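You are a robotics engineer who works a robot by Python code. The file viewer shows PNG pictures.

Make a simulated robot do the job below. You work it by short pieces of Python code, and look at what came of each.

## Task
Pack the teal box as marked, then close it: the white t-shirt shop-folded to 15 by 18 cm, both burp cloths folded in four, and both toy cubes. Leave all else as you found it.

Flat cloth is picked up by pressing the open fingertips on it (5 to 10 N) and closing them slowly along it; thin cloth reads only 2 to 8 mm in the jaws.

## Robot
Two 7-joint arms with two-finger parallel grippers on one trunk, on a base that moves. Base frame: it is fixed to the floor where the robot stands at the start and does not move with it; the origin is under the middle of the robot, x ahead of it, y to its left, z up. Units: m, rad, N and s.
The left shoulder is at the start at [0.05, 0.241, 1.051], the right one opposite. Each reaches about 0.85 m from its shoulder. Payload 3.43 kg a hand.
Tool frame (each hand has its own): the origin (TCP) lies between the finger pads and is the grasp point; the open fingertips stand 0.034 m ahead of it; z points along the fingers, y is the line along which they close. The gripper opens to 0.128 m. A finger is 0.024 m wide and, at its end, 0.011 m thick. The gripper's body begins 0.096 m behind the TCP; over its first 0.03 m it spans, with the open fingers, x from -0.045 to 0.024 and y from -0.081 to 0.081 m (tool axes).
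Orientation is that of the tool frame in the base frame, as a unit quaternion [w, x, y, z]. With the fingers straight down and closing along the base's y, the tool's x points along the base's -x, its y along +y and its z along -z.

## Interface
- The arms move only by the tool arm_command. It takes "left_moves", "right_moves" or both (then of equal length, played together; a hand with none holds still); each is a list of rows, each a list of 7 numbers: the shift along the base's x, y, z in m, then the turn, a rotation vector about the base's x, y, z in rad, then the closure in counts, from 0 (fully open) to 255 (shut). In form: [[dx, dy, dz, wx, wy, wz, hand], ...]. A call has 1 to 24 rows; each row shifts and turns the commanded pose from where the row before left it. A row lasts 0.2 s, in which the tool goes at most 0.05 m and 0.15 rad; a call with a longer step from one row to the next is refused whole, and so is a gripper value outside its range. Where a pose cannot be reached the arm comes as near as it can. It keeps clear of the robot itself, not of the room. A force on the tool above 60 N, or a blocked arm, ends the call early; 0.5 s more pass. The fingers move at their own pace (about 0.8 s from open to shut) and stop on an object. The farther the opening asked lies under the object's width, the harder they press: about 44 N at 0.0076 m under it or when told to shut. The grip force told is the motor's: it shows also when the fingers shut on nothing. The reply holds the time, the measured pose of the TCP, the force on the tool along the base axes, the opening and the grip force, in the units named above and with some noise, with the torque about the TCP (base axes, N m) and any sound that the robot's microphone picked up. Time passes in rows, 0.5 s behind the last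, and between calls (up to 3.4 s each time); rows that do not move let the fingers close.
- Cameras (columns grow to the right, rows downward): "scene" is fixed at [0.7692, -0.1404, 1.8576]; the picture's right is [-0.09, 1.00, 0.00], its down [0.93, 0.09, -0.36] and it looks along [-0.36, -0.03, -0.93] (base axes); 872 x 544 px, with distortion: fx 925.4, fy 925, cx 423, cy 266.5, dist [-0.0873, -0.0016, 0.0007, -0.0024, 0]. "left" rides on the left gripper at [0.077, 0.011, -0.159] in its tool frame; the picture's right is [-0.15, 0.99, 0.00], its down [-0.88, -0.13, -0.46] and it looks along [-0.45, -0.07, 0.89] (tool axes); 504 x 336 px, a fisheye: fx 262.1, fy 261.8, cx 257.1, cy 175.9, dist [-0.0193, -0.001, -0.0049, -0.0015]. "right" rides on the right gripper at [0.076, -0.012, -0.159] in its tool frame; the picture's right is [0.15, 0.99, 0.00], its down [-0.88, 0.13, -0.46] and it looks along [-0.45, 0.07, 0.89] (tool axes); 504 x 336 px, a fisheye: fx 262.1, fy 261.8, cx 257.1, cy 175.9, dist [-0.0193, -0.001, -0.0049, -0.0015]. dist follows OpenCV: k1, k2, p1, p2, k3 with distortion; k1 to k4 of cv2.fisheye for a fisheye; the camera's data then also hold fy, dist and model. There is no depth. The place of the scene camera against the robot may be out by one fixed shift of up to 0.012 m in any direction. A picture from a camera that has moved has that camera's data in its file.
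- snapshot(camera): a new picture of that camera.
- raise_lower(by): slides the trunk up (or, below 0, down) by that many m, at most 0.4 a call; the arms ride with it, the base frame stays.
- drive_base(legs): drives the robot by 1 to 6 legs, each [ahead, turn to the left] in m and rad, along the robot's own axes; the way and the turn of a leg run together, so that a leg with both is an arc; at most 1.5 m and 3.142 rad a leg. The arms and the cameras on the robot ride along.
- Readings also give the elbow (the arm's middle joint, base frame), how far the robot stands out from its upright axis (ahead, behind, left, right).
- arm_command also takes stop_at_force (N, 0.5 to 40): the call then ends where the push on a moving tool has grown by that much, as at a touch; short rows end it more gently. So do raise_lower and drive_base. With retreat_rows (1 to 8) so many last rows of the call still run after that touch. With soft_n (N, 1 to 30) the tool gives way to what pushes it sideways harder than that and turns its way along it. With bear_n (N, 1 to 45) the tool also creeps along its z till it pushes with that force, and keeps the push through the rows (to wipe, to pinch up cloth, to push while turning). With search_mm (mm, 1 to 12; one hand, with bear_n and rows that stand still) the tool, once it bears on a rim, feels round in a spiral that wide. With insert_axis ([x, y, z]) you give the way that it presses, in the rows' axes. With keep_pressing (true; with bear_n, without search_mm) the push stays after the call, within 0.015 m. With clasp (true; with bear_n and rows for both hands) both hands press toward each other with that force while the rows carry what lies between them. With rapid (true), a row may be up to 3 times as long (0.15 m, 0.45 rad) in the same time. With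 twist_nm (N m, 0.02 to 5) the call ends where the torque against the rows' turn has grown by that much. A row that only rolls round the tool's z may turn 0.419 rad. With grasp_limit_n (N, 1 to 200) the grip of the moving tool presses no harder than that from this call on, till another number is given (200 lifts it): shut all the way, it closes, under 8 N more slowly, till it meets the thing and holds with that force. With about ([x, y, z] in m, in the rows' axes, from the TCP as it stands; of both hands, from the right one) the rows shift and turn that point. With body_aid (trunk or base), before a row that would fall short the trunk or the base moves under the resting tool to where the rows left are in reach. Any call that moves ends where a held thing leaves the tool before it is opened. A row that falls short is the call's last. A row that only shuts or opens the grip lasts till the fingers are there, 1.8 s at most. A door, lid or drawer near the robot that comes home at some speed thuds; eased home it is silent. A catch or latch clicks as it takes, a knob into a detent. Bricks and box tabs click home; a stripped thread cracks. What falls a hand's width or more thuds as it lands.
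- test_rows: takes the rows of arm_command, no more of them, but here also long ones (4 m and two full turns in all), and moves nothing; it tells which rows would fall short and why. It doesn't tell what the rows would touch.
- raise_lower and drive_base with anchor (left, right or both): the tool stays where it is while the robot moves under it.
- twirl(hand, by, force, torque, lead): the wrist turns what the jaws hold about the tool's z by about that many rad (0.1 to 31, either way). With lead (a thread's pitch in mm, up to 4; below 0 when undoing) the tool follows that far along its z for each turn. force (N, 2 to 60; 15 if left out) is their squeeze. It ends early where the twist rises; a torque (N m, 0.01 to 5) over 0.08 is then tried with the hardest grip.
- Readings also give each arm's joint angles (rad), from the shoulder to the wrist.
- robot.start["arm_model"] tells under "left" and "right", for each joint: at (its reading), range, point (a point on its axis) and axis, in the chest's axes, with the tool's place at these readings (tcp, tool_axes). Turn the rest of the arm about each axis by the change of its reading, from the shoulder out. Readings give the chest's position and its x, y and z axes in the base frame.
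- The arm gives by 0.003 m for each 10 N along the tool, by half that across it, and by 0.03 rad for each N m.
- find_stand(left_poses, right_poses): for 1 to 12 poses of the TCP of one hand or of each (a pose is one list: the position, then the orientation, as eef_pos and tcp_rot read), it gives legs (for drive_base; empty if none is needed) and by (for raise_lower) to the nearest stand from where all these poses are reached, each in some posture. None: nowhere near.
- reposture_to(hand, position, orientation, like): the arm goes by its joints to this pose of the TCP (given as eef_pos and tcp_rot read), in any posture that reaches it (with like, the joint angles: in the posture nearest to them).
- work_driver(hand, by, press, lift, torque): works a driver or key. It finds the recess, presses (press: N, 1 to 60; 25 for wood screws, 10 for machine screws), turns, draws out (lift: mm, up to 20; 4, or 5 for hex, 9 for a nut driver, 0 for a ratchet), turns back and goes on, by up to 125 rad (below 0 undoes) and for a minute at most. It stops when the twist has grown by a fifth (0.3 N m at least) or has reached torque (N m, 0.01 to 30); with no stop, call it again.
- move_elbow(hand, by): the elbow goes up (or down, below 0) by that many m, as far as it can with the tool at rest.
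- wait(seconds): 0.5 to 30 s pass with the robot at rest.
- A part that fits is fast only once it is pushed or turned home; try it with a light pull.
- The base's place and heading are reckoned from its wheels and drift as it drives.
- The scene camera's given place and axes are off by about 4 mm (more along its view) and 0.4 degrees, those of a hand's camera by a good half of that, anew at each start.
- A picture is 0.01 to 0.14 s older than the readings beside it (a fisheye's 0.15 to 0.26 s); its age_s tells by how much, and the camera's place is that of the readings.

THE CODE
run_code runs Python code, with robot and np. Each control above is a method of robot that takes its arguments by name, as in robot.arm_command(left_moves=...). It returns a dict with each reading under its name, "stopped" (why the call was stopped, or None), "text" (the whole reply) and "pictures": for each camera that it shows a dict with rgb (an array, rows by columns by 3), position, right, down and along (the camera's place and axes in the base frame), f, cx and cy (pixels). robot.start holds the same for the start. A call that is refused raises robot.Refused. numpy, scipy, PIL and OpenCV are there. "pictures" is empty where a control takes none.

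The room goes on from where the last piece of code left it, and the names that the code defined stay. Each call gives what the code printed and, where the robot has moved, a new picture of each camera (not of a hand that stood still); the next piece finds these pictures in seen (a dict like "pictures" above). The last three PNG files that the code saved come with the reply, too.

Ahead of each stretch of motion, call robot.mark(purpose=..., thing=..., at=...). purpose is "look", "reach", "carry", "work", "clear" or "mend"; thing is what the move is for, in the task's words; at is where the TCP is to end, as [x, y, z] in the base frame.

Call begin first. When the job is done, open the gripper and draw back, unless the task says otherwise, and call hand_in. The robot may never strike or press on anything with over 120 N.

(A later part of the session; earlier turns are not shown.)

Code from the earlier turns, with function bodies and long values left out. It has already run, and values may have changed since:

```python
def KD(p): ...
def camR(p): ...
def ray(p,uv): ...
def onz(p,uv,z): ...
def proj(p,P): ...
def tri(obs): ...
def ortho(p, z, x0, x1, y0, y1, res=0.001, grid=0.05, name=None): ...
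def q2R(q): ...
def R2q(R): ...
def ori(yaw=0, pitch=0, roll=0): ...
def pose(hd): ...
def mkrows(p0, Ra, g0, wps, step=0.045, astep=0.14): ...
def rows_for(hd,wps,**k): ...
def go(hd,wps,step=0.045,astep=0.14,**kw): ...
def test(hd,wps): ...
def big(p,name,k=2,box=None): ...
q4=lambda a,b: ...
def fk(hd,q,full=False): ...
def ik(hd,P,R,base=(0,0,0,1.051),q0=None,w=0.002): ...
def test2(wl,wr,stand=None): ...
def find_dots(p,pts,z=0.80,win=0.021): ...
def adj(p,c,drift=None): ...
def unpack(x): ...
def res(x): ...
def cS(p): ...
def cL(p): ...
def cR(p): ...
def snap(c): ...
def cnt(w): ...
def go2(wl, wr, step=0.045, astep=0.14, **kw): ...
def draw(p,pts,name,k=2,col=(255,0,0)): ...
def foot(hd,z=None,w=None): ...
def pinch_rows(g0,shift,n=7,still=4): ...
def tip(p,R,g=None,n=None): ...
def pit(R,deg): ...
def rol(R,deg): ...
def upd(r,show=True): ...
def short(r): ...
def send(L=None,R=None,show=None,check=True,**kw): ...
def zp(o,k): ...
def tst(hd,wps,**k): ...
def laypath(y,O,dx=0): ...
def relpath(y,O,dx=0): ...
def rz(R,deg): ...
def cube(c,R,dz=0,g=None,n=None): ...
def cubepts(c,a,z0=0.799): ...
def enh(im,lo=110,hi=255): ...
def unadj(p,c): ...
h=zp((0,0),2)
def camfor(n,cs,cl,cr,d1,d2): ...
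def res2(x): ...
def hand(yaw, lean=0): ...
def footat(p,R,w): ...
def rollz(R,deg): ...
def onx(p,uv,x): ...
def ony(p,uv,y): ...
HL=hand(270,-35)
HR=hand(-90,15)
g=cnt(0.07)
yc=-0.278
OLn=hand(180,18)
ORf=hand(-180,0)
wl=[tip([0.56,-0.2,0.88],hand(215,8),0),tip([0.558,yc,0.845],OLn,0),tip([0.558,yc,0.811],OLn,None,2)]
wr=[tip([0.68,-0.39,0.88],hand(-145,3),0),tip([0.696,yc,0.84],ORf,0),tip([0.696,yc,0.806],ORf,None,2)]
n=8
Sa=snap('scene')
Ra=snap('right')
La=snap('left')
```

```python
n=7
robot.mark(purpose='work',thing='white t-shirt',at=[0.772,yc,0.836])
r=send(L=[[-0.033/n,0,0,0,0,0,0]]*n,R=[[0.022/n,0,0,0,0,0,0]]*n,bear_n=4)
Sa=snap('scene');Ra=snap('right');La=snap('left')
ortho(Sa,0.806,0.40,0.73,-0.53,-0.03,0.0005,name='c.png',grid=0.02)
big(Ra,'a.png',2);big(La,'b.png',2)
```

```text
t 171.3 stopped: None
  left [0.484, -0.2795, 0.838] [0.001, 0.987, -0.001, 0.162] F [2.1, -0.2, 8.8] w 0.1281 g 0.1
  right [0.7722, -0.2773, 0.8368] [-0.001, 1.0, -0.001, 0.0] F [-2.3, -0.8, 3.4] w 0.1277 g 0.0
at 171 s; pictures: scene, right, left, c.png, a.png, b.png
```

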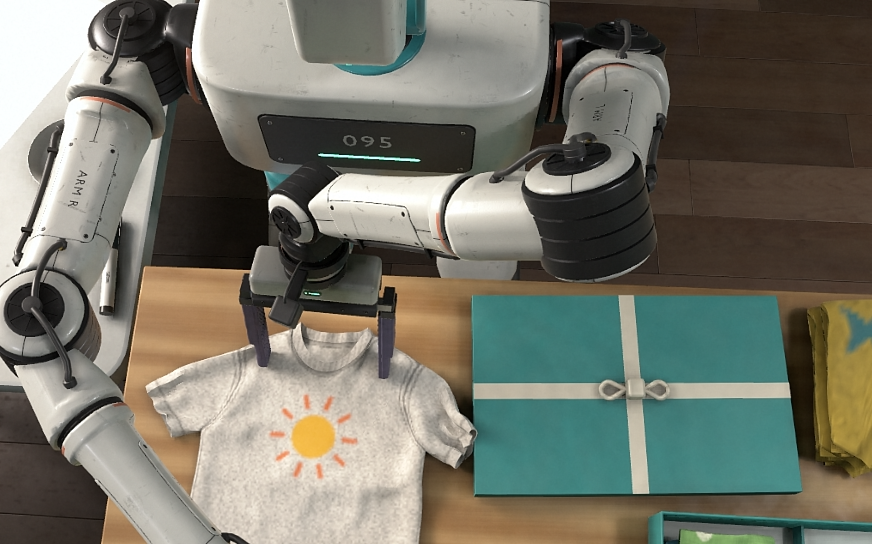

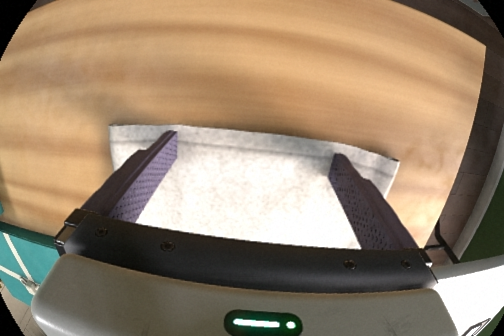

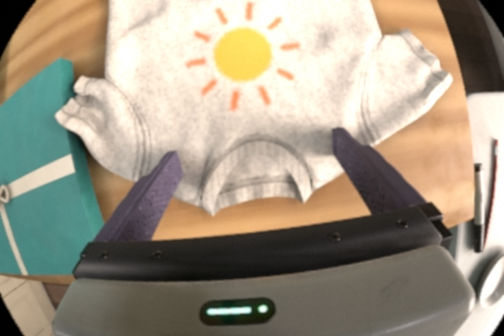

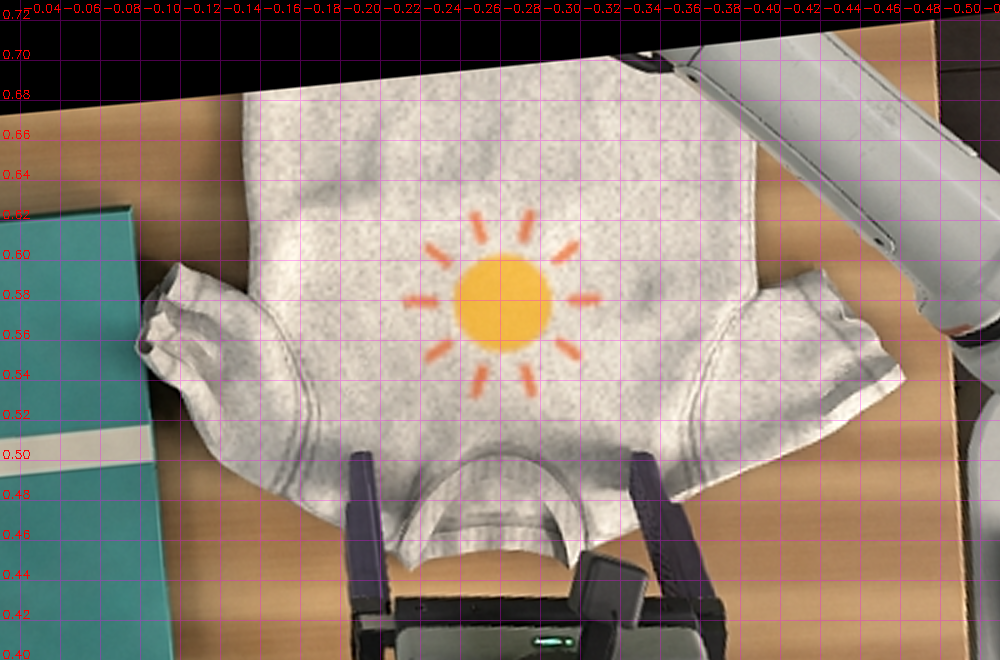

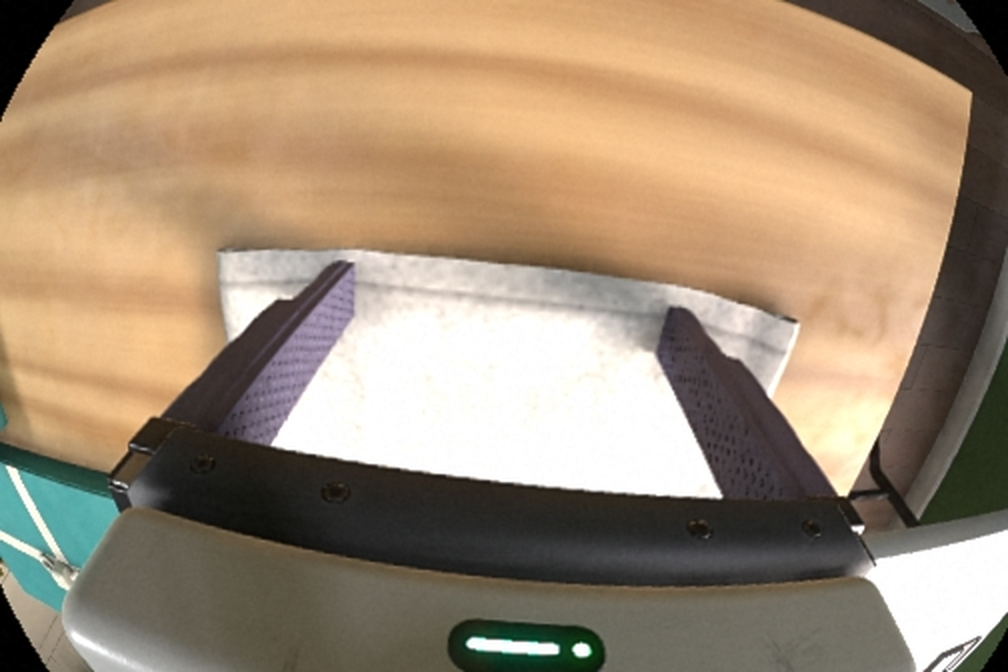

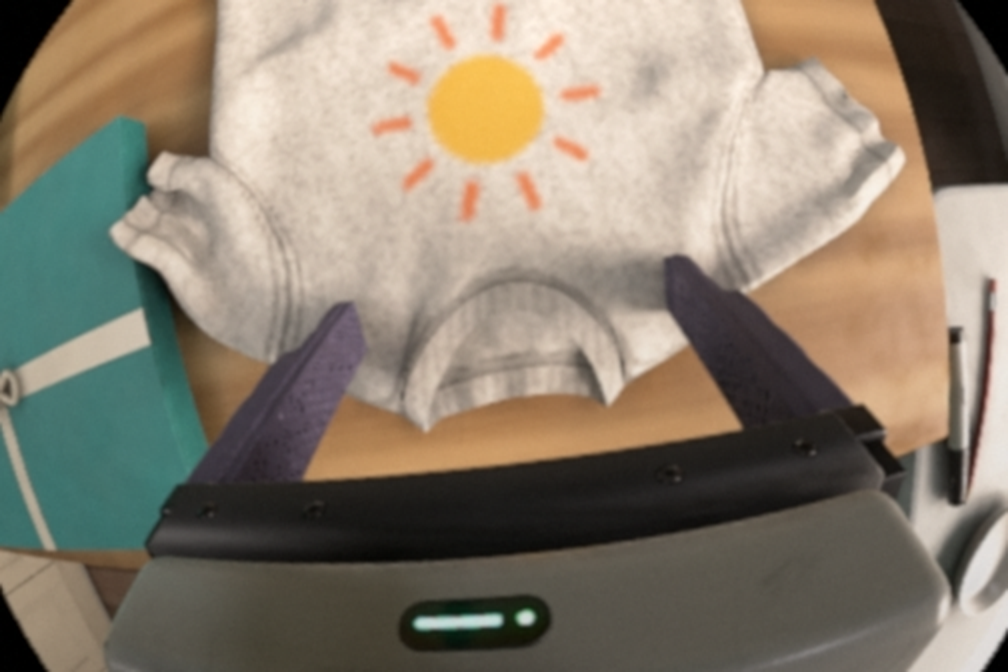

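```python
print('hem',onz(Ra,[h(218,249),h(798,321),h(510,264)],0.804))
def tl(R,deg): return rol(R,deg)   # deg>0: fingers point to +y, body leans to -y
ON=hand(180); OF=hand(-180); g=cnt(0.07)
xn,xf=0.515,0.764; yn,yf=-0.362,-0.360
def foldpath(x,y0,O,sg,tilt,yend):
    # sg=-1: right side, +1: left side
    return [tip([x,y0-sg*0.02,0.85],O),tip([x,y0-sg*0.085,0.912],O)],[tip([x,yend-sg*0.095,0.885],tl(O,-sg*tilt*.3)),tip([x,yend-sg*0.05,0.845],tl(O,-sg*tilt*.7)),tip([x,yend,0.814],tl(O,-sg*tilt))]
ul,dl=foldpath(xn,yn,ON,-1,12,-0.405); ur,dr=foldpath(xf,yf,OF,-1,20,-0.403)
al=[tip([0.497,-0.28,0.835],hand(180,14),cnt(0.11)),tip([xn,yn,0.835],ON,g),tip([xn,yn,0.806],ON,g)]
ar=[tip([0.771,-0.28,0.83],OF,cnt(0.11)),tip([xf,yf,0.83],OF,g),tip([xf,yf,0.806],OF,g)]
go2(al+[(None,None,255)]+ul+dl+[tip([xn,-0.44,0.83],tl(ON,5),cnt(0.022))],ar+[(None,None,255)]+ur+dr+[tip([xf,-0.44,0.83],tl(OF,10),cnt(0.022))],dry=True,step=9,astep=9)
```

```text
hem [[ 0.7856 -0.1475  0.804 ]
 [ 0.7893 -0.4058  0.804 ]
 [ 0.7927 -0.2739  0.804 ]]
10 left hand would fall short: row 9, 10 (row 9: the arm would meet the robot's body; short by 0.061 m and 0.07 rad; no clear posture reaches the last pose from here; it does with the tool turned by [-0.367, -0.367, -0.035] rad about the base axes; with body_aid the robot looks for a place from which the rows are in reach)
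at 171 s; pictures: scene
```

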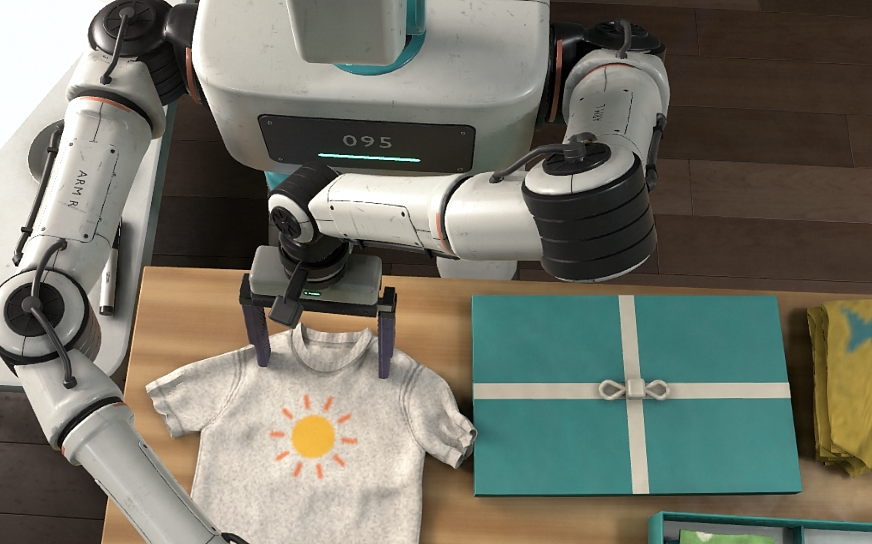

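```python
for xn_,ye,t in [(0.515,-0.385,0),(0.515,-0.395,0),(0.525,-0.395,0),(0.515,-0.375,6),(0.515,-0.365,10)]:
    al=[tip([xn_,yn,0.835],ON,g),tip([xn_,yn,0.806],ON,255)]; ar=[tip([xf,yf,0.83],OF,g),tip([xf,yf,0.806],OF,255)]
    ul,dl=foldpath(xn_,yn,ON,-1,t,ye); ur,dr=foldpath(xf,yf,OF,-1,20,ye)
    print(xn_,ye,t); go2(al+ul+dl+[tip([xn_,ye-0.03,0.83],ON,cnt(0.022))],ar+ur+dr+[tip([xf,ye-0.03,0.83],tl(OF,10),cnt(0.022))],dry=True,step=9,astep=9)
```

```text
0.515 -0.385 0
8 left hand would fall short: row 8 (row 8: the arm would meet the robot's body; short by 0.02 m and 0.0 rad; no clear posture reaches the last pose from here; it does with the tool turned by [-0.192, -0.192, 0.0] rad about the base axes; with body_aid the robot looks for a place from which the rows are in reach)
0.515 -0.395 0
8 left hand would fall short: row 8 (row 8: the arm would meet the robot's body; short by 0.032 m and 0.0 rad; no clear posture reaches the last pose from here; it does with the tool turned by [-0.192, -0.192, 0.0] rad about the base axes; with body_aid the robot looks for a place from which the rows are in reach)
0.525 -0.395 0
8 left hand would fall short: row 8 (row 8: the arm would meet the robot's body; short by 0.032 m and 0.0 rad; no clear posture reaches the last pose from here; it does with the tool turned by [-0.192, -0.192, 0.0] rad about the base axes; with body_aid the robot looks for a place from which the rows are in reach)
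0.515 -0.375 6
8 left hand would fall short: row 7, 8 (row 7: the arm would meet the robot's body; short by 0.007 m and 0.0 rad; no clear posture reaches the last pose from here; it does with the tool turned by [-0.192, -0.192, 0.0] rad about the base axes; with body_aid the robot looks for a place from which the rows are in reach)
0.515 -0.365 10
8 left hand would fall short: row 7, 8 (row 7: the arm would meet the robot's body; short by 0.03 m and 0.035 rad; the last pose is in reach with the trunk moved by 0.05 m; with body_aid the robot looks for a place from which the rows are in reach)
at 171 s; pictures: scene
```

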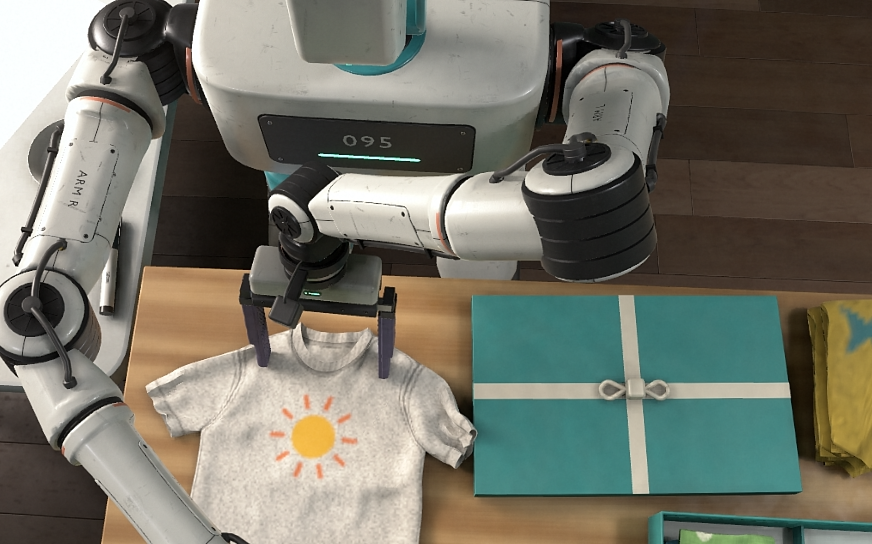

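```python
robot.mark(purpose='reach',thing='white t-shirt',at=[xn,yn,0.838])
al=[tip([0.499,-0.285,0.835],hand(180,13),cnt(0.11)),tip([xn,yn,0.835],ON,g),tip([xn,yn,0.8065],ON,g,2)]
ar=[tip([0.771,-0.283,0.83],OF,cnt(0.11)),tip([xf,yf,0.83],OF,g),tip([xf,yf,0.8055],OF,g,2)]
r=go2(al,ar,step=0.03)
robot.mark(purpose='work',thing='white t-shirt',at=[xn,yn,0.837])
r=send(L=pinch_rows(g,[0,0,0],n=10,still=3),R=pinch_rows(g,[0,0,0],n=10,still=3),bear_n=7)
big(snap('right'),'a.png',3,(60,40,440,260));big(snap('left'),'b.png',3,(60,0,440,260))
```

```text
t 173.3 stopped: None
  left [0.5134, -0.3615, 0.8373] [0.001, 1.0, -0.003, -0.003] F [-1.2, -1.1, 3.3] w 0.0701 g 0.2
  right [0.7647, -0.3605, 0.8378] [-0.001, 1.0, -0.001, 0.0] F [0.7, -1.4, 3.2] w 0.0695 g 0.1
t 177.4 stopped: None
  left [0.5132, -0.3618, 0.8366] [0.002, 1.0, -0.002, -0.003] F [0.1, -1.1, 7.1] w 0.0038 g 44.2
  right [0.765, -0.3602, 0.8365] [-0.003, 1.0, -0.001, 0.0] F [0.5, 0.9, 7.0] w 0.0044 g 42.2
at 177 s; pictures: scene, right, left, a.png, b.png
```

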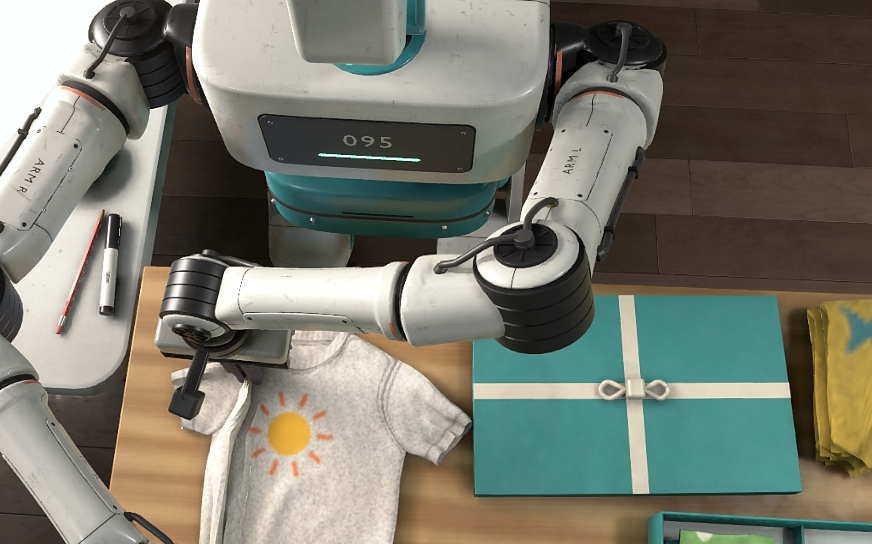

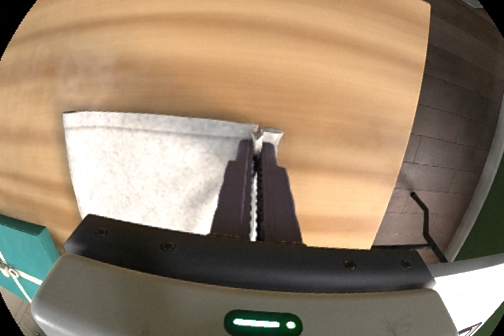

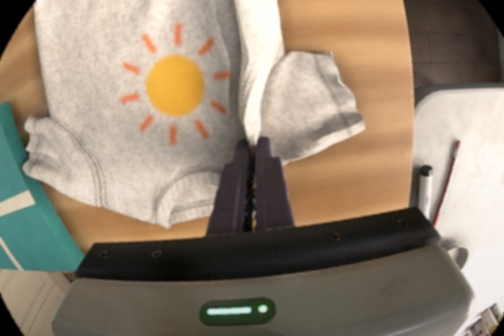

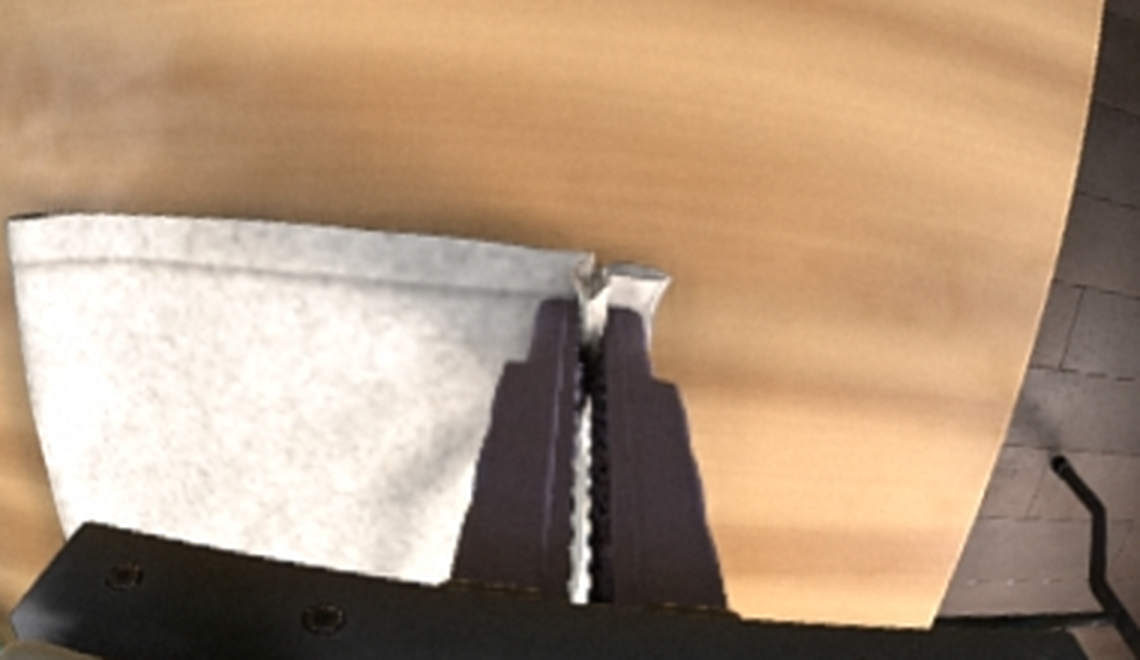

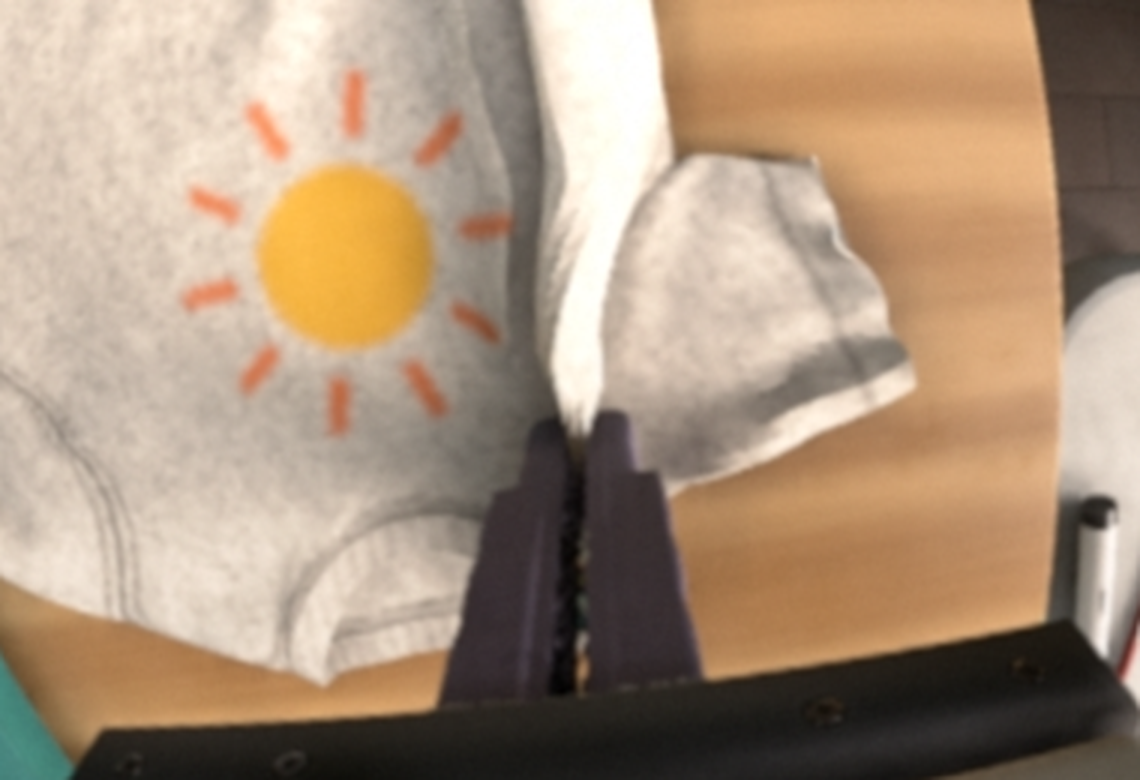

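```python
robot.mark(purpose='work',thing='white t-shirt',at=[xn,-0.25,0.95])
xn2,xf2=0.512,0.767
r=go2([tip([xn2,-0.345,0.85],ON),tip([xn2,-0.30,0.895],ON),tip([xn2,-0.25,0.912],ON)],[tip([xf2,-0.343,0.85],OF),tip([xf2,-0.298,0.895],OF),tip([xf2,-0.248,0.912],OF)],step=0.022)
big(snap('right'),'a.png',3,(60,40,440,260));big(snap('left'),'b.png',3,(60,0,440,260));big(snap('scene'),'c.png',3,(120,280,520,544))
```

```text
t 179.7 stopped: None
  left [0.5129, -0.2495, 0.943] [-0.003, 1.0, -0.002, -0.003] F [-0.6, -0.3, 0.0] w 0.0038 g 43.8
  right [0.7666, -0.2489, 0.942] [0.001, 1.0, -0.001, 0.0] F [-1.0, -0.4, -1.8] w 0.0044 g 42.0
at 180 s; pictures: scene, right, left, a.png, b.png, c.png
```

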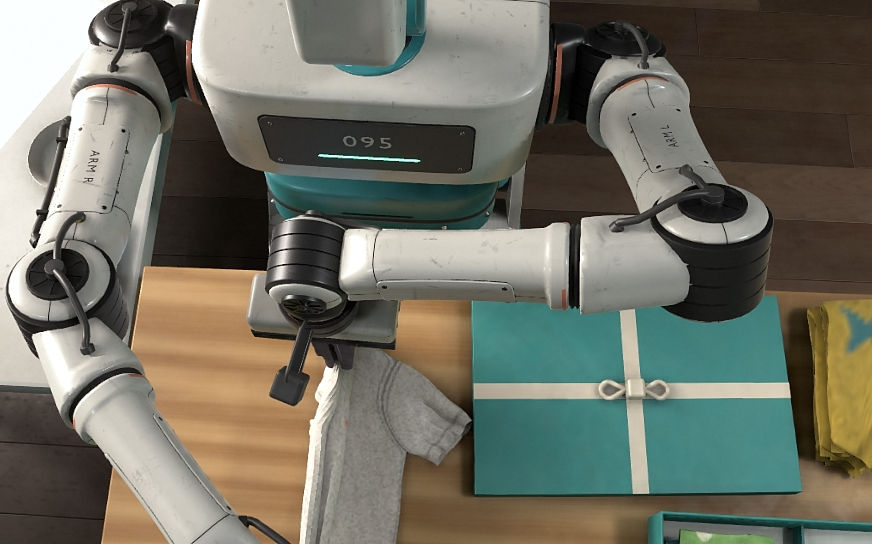

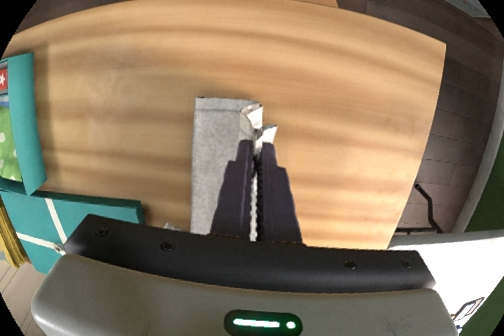

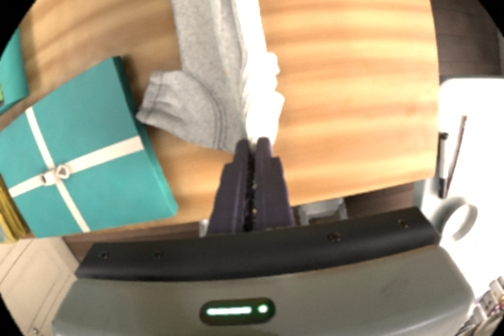

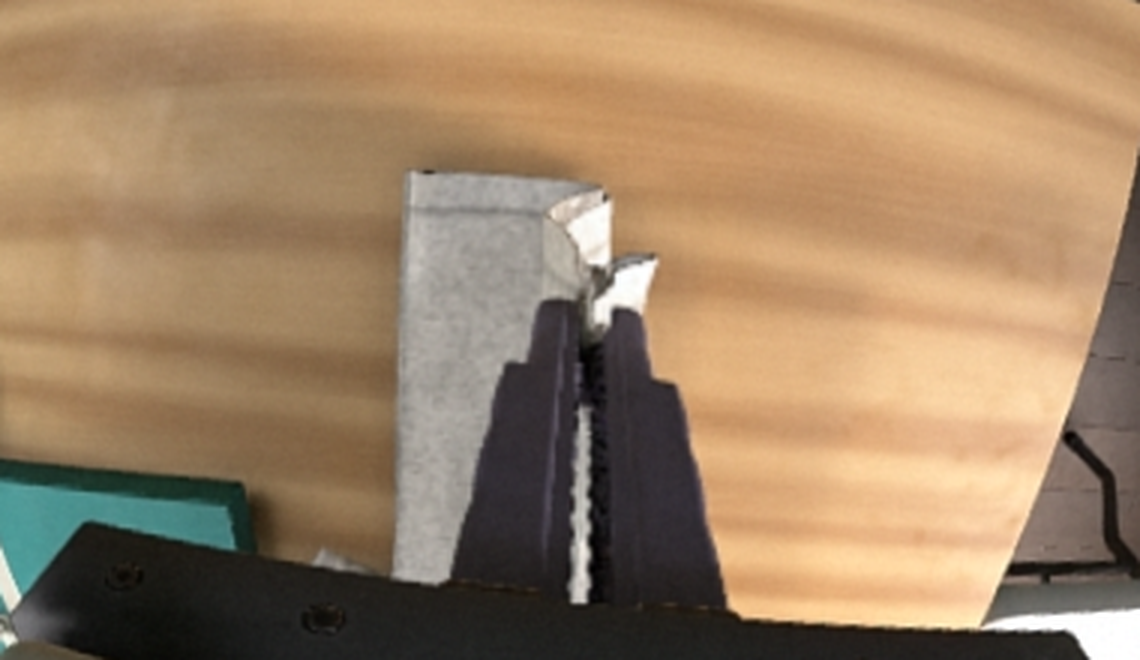

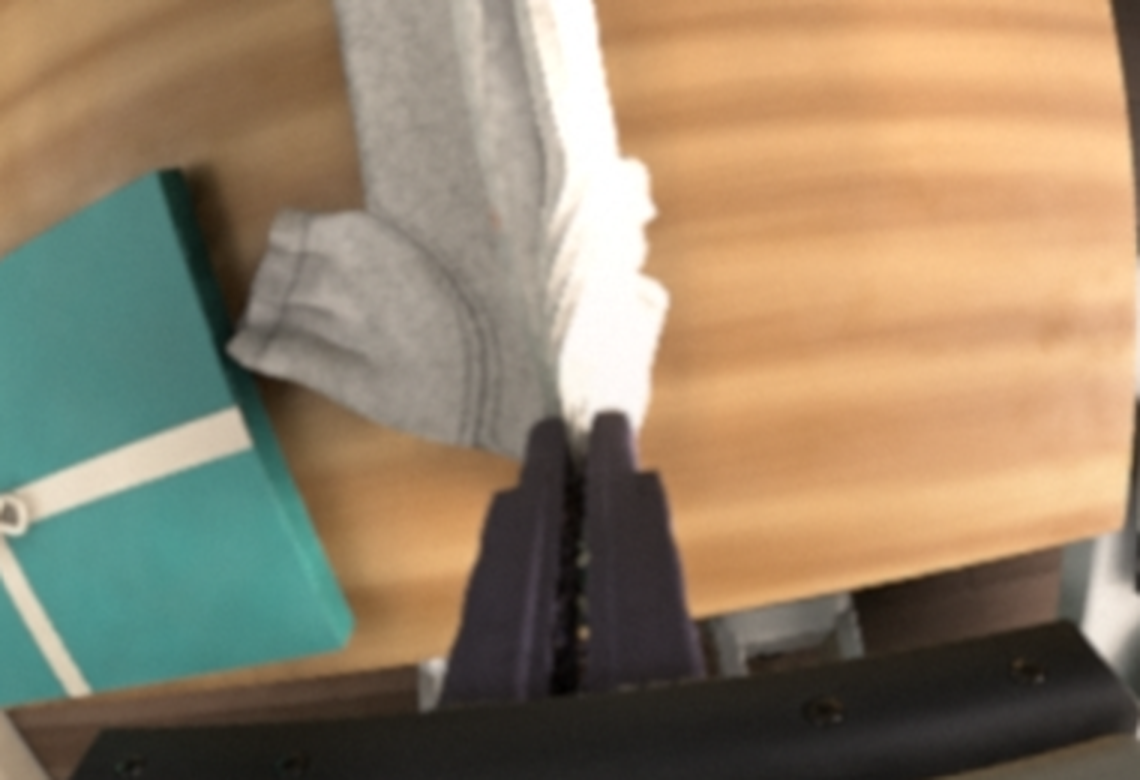

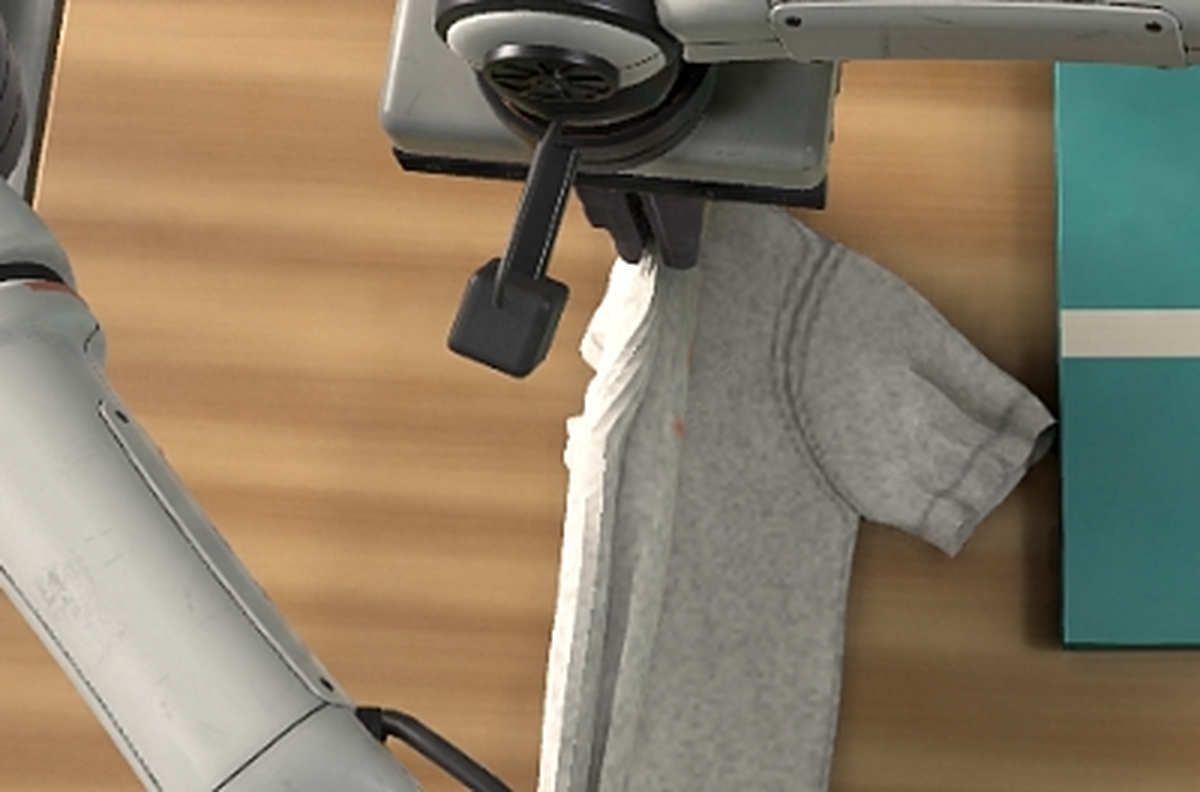

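```python
robot.mark(purpose='work',thing='white t-shirt',at=[xn,-0.372,0.848])
dl=[tip([xn2,-0.265,0.888],ON),tip([xn2,-0.32,0.857],tl(ON,3)),tip([xn2,-0.37,0.815],tl(ON,3))]
dr=[tip([xf2,-0.263,0.888],tl(OF,5)),tip([xf2,-0.318,0.857],tl(OF,14)),tip([xf2,-0.368,0.817],tl(OF,25))]
r=go2(dl,dr,step=0.016)
big(snap('left'),'b.png',3,(60,0,440,260))
robot.mark(purpose='clear',thing='white t-shirt',at=[xn,-0.39,0.91])
g2=cnt(0.02)
rl=[tip([xn2,-0.372,0.815],tl(ON,2),g2,2),(None,None,None,1),tip([xn2,-0.408,0.824],tl(ON,-7),None,3),tip([xn2,-0.40,0.87],tl(ON,-6),None,2)]
rr=[tip([xf2,-0.37,0.818],tl(OF,25),g2,2),(None,None,None,1),tip([xf2,-0.406,0.826],tl(OF,15),None,3),tip([xf2,-0.405,0.87],tl(OF,5),None,2)]
r=go2(rl,rr,step=0.025)
big(snap('right'),'a.png',3,(60,40,440,260));big(snap('left'),'c.png',3,(60,0,440,260))
```

```text
t 183.8 stopped: None
  left [0.5115, -0.3719, 0.849] [-0.024, 1.0, 0.002, 0.001] F [0.1, 1.1, 0.3] w 0.0038 g 43.6
  right [0.7674, -0.3821, 0.8482] [-0.215, 0.977, 0.001, -0.001] F [-0.1, 1.6, -0.1] w 0.0044 g 41.5
t 186.0 stopped: None
  left [0.5116, -0.3963, 0.9044] [0.052, 0.999, 0.002, -0.001] F [-1.4, -0.9, -2.3] w 0.0197 g 0.0
  right [0.7669, -0.4075, 0.9041] [-0.045, 0.999, 0.001, 0.003] F [1.3, 1.0, -1.1] w 0.0204 g 0.1
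at 186 s; pictures: scene, right, left, b.png, a.png, c.png
```

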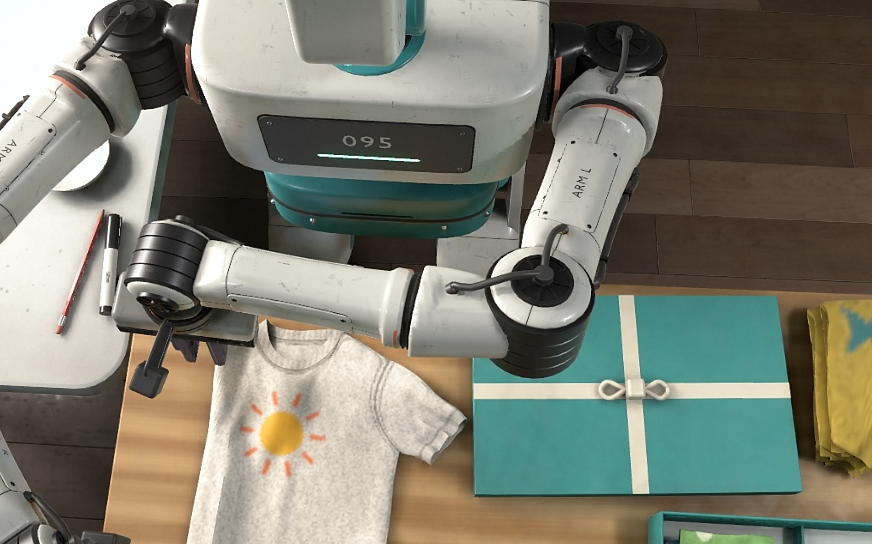

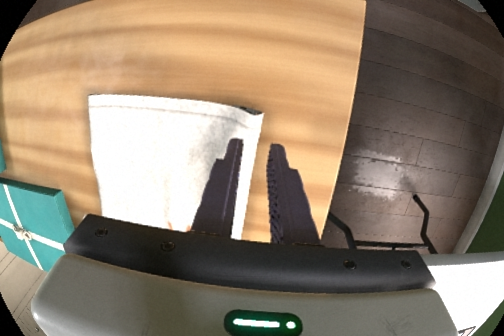

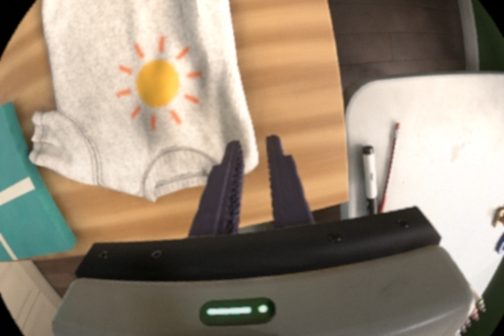

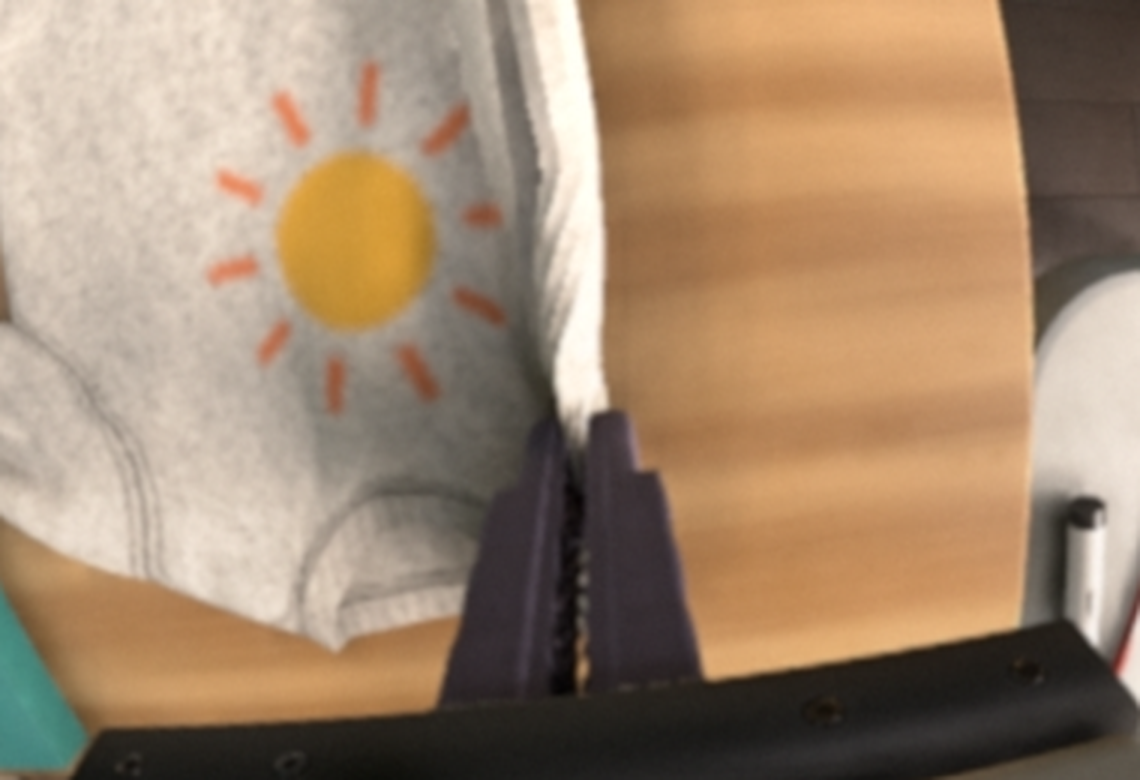

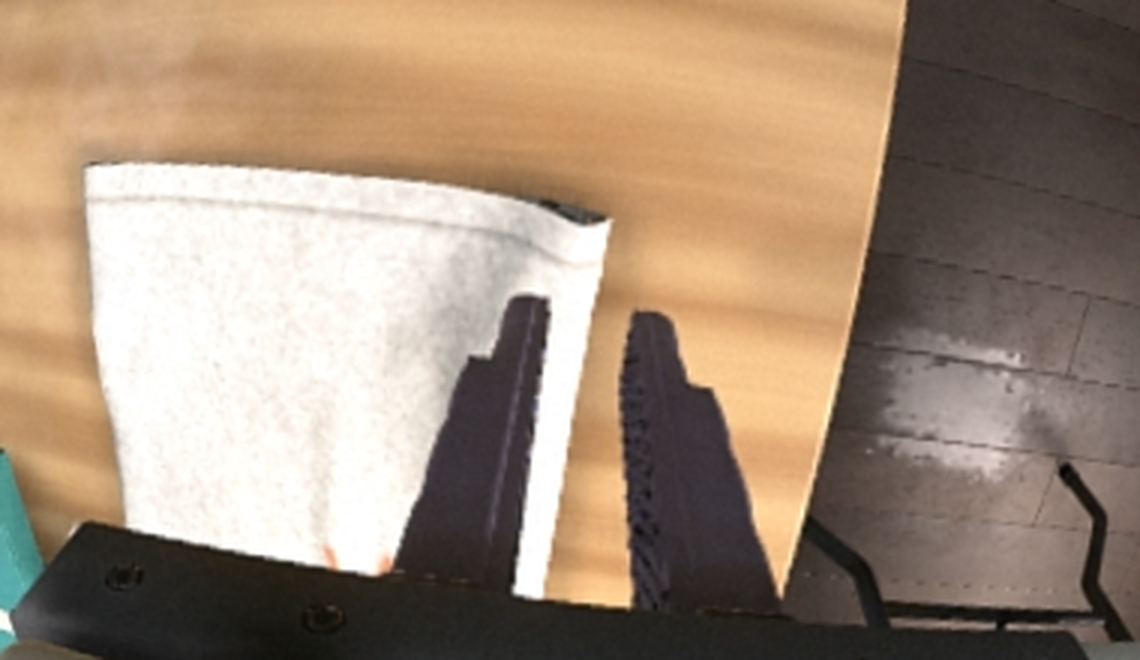

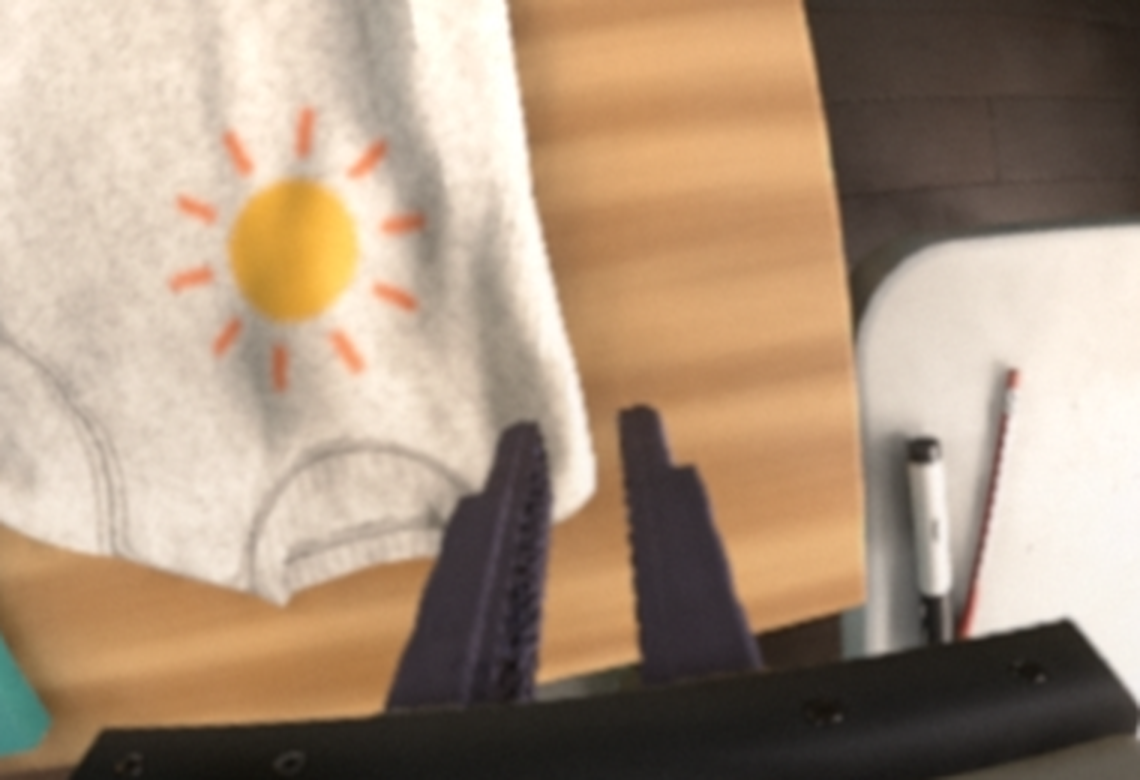

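```python
Sa=snap('scene');Ra=snap('right');La=snap('left')
ortho(Sa,0.81,0.42,0.72,-0.45,-0.07,0.0004,name='a.png',grid=0.02)
ortho(Ra,0.808,0.6,0.82,-0.45,-0.13,0.0004,name='b.png',grid=0.02)
ortho(La,0.81,0.42,0.72,-0.45,-0.07,0.0004,name='c.png',grid=0.02)
```

```text
at 186 s; pictures: a.png, b.png, c.png
```

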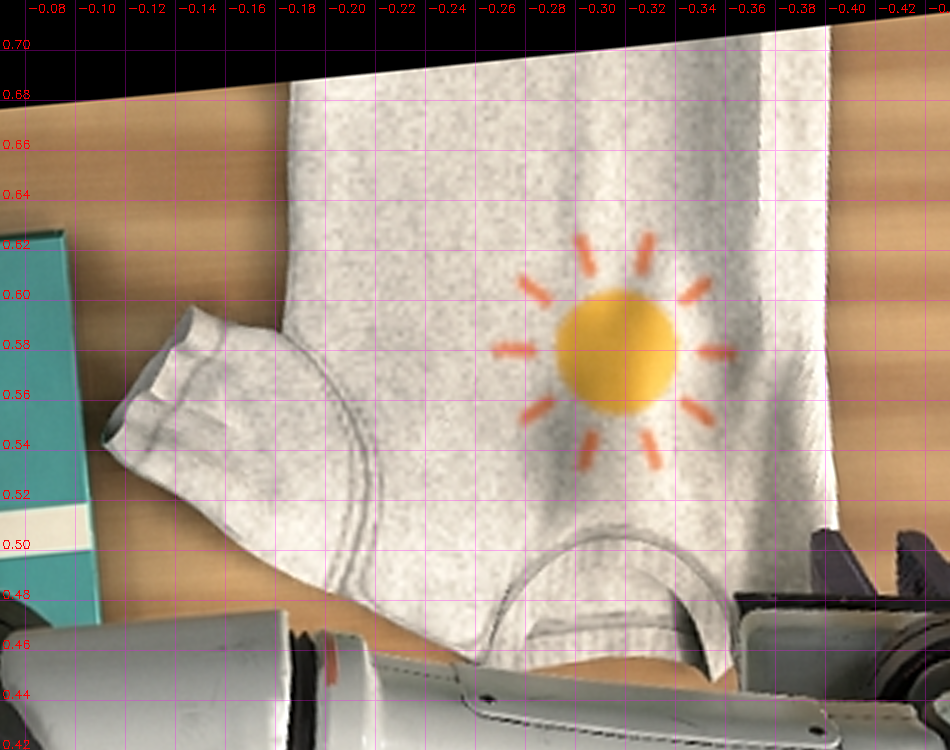

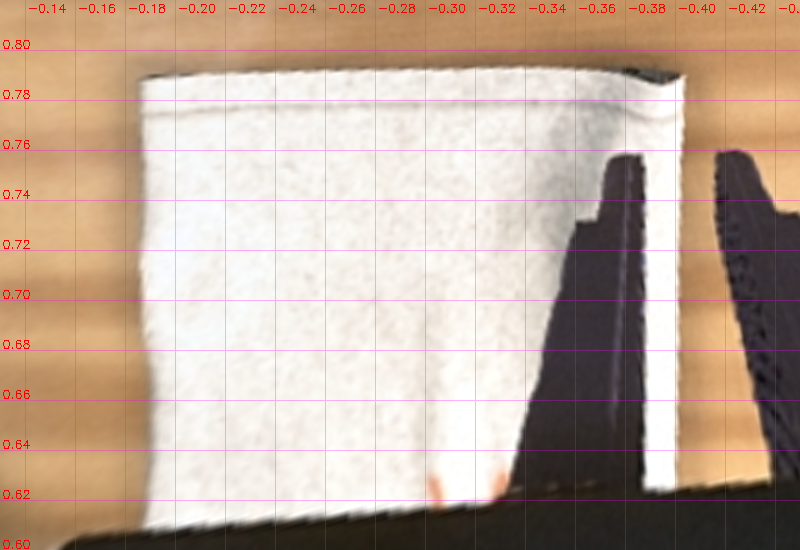

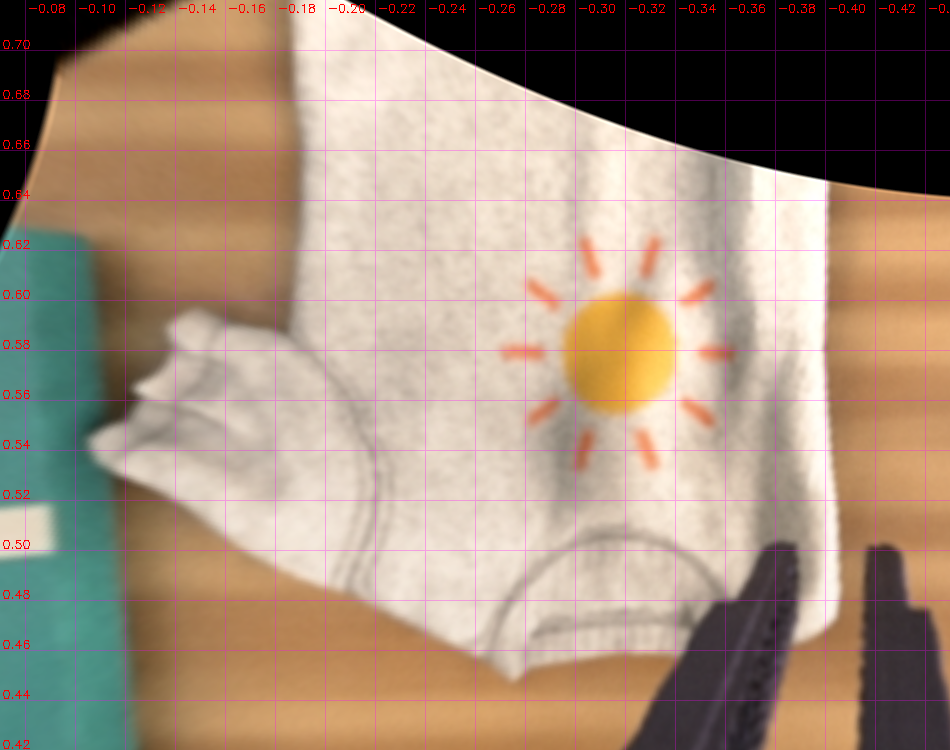

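```python
xn,xf=0.504,0.762; yn,yf=-0.250,-0.249; g=cnt(0.064)
xn2,xf2=0.502,0.764
def arc(x,O,tilt,dy=0):
    up=[tip([x,-0.293+dy,0.853],tl(O,-tilt*.15)),tip([x,-0.325+dy,0.894],tl(O,-tilt*.45)),tip([x,-0.36+dy,0.914],tl(O,-tilt*.8)),tip([x,-0.39+dy,0.92],tl(O,-tilt))]
    return up
dl=[tip([xn2,-0.365,0.902],tl(ON,-30)),tip([xn2,-0.32,0.868],tl(ON,-30)),tip([xn2,-0.284,0.826],tl(ON,-28))]
dr=[tip([xf2,-0.365,0.902],tl(OF,-28)),tip([xf2,-0.32,0.868],tl(OF,-22)),tip([xf2,-0.284,0.818],tl(OF,-17))]
rl=[tip([xn2,-0.283,0.827],tl(ON,-27),g2,2),(None,None,None,1),tip([xn2,-0.246,0.834],tl(ON,-16),None,3),tip([xn2,-0.24,0.88],tl(ON,-5),None,2)]
rr=[tip([xf2,-0.283,0.818],tl(OF,-16),g2,2),(None,None,None,1),tip([xf2,-0.246,0.826],tl(OF,-6),None,3),tip([xf2,-0.245,0.875],tl(OF,0),None,2)]
al=[tip([xn,yn-0.02,0.85],ON,g),tip([xn,yn,0.83],ON,g),tip([xn,yn,0.8075],ON,g,2)]
ar=[tip([xf,yf-0.02,0.85],OF,g),tip([xf,yf,0.83],OF,g),tip([xf,yf,0.806],OF,g,2)]
go2([w[:3] for w in al+[(None,None,255)]+arc(xn2,ON,30)+dl+rl],[w[:3] for w in ar+[(None,None,255)]+arc(xf2,OF,28)+dr+rr],dry=True,step=9,astep=9)
```

```text
15 every row is in reach
at 186 s; pictures: scene
```

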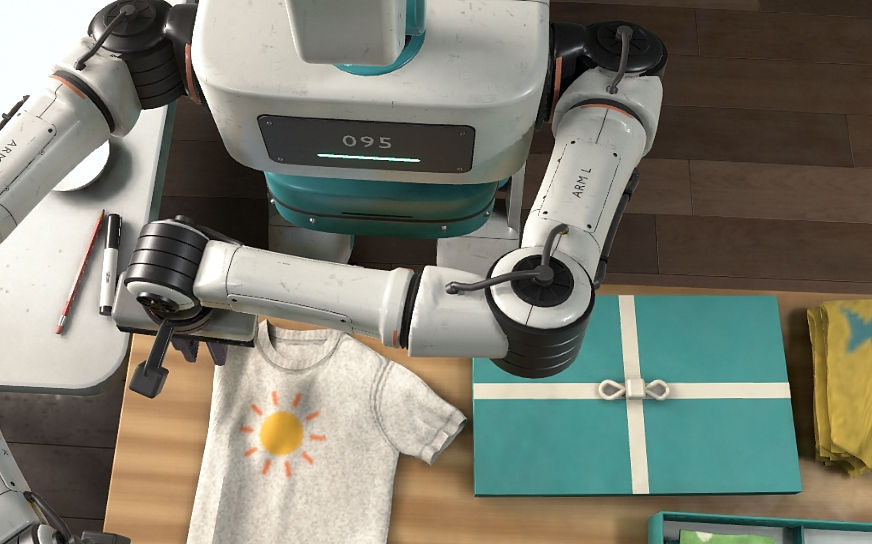

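```python
robot.mark(purpose='reach',thing='white t-shirt',at=[xn,yn,0.838])
r=go2(al,ar,step=0.04)
robot.mark(purpose='work',thing='white t-shirt',at=[xn,-0.279,0.837])
r=send(L=pinch_rows(g,[0,-0.029,0],n=10,still=3),R=pinch_rows(g,[0,-0.029,0],n=10,still=3),bear_n=7)
big(snap('right'),'a.png',3,(60,40,440,260));big(snap('left'),'b.png',3,(60,0,440,260))
```

```text
t 187.9 stopped: None
  left [0.5042, -0.2495, 0.8408] [-0.001, 1.0, 0.001, 0.002] F [-1.4, -0.1, 2.1] w 0.0634 g 0.0
  right [0.7619, -0.2491, 0.8401] [0.0, 1.0, 0.001, -0.001] F [0.2, 0.9, 0.4] w 0.0634 g 0.0
t 191.0 stopped: None
  left [0.504, -0.2782, 0.8365] [-0.002, 1.0, -0.002, 0.003] F [-0.8, 3.5, 8.4] w 0.0065 g 5.2
  right [0.7621, -0.2762, 0.8366] [-0.004, 1.0, -0.002, 0.001] F [-0.2, 3.1, 8.1] w 0.004 g 44.2
at 191 s; pictures: scene, right, left, a.png, b.png
```

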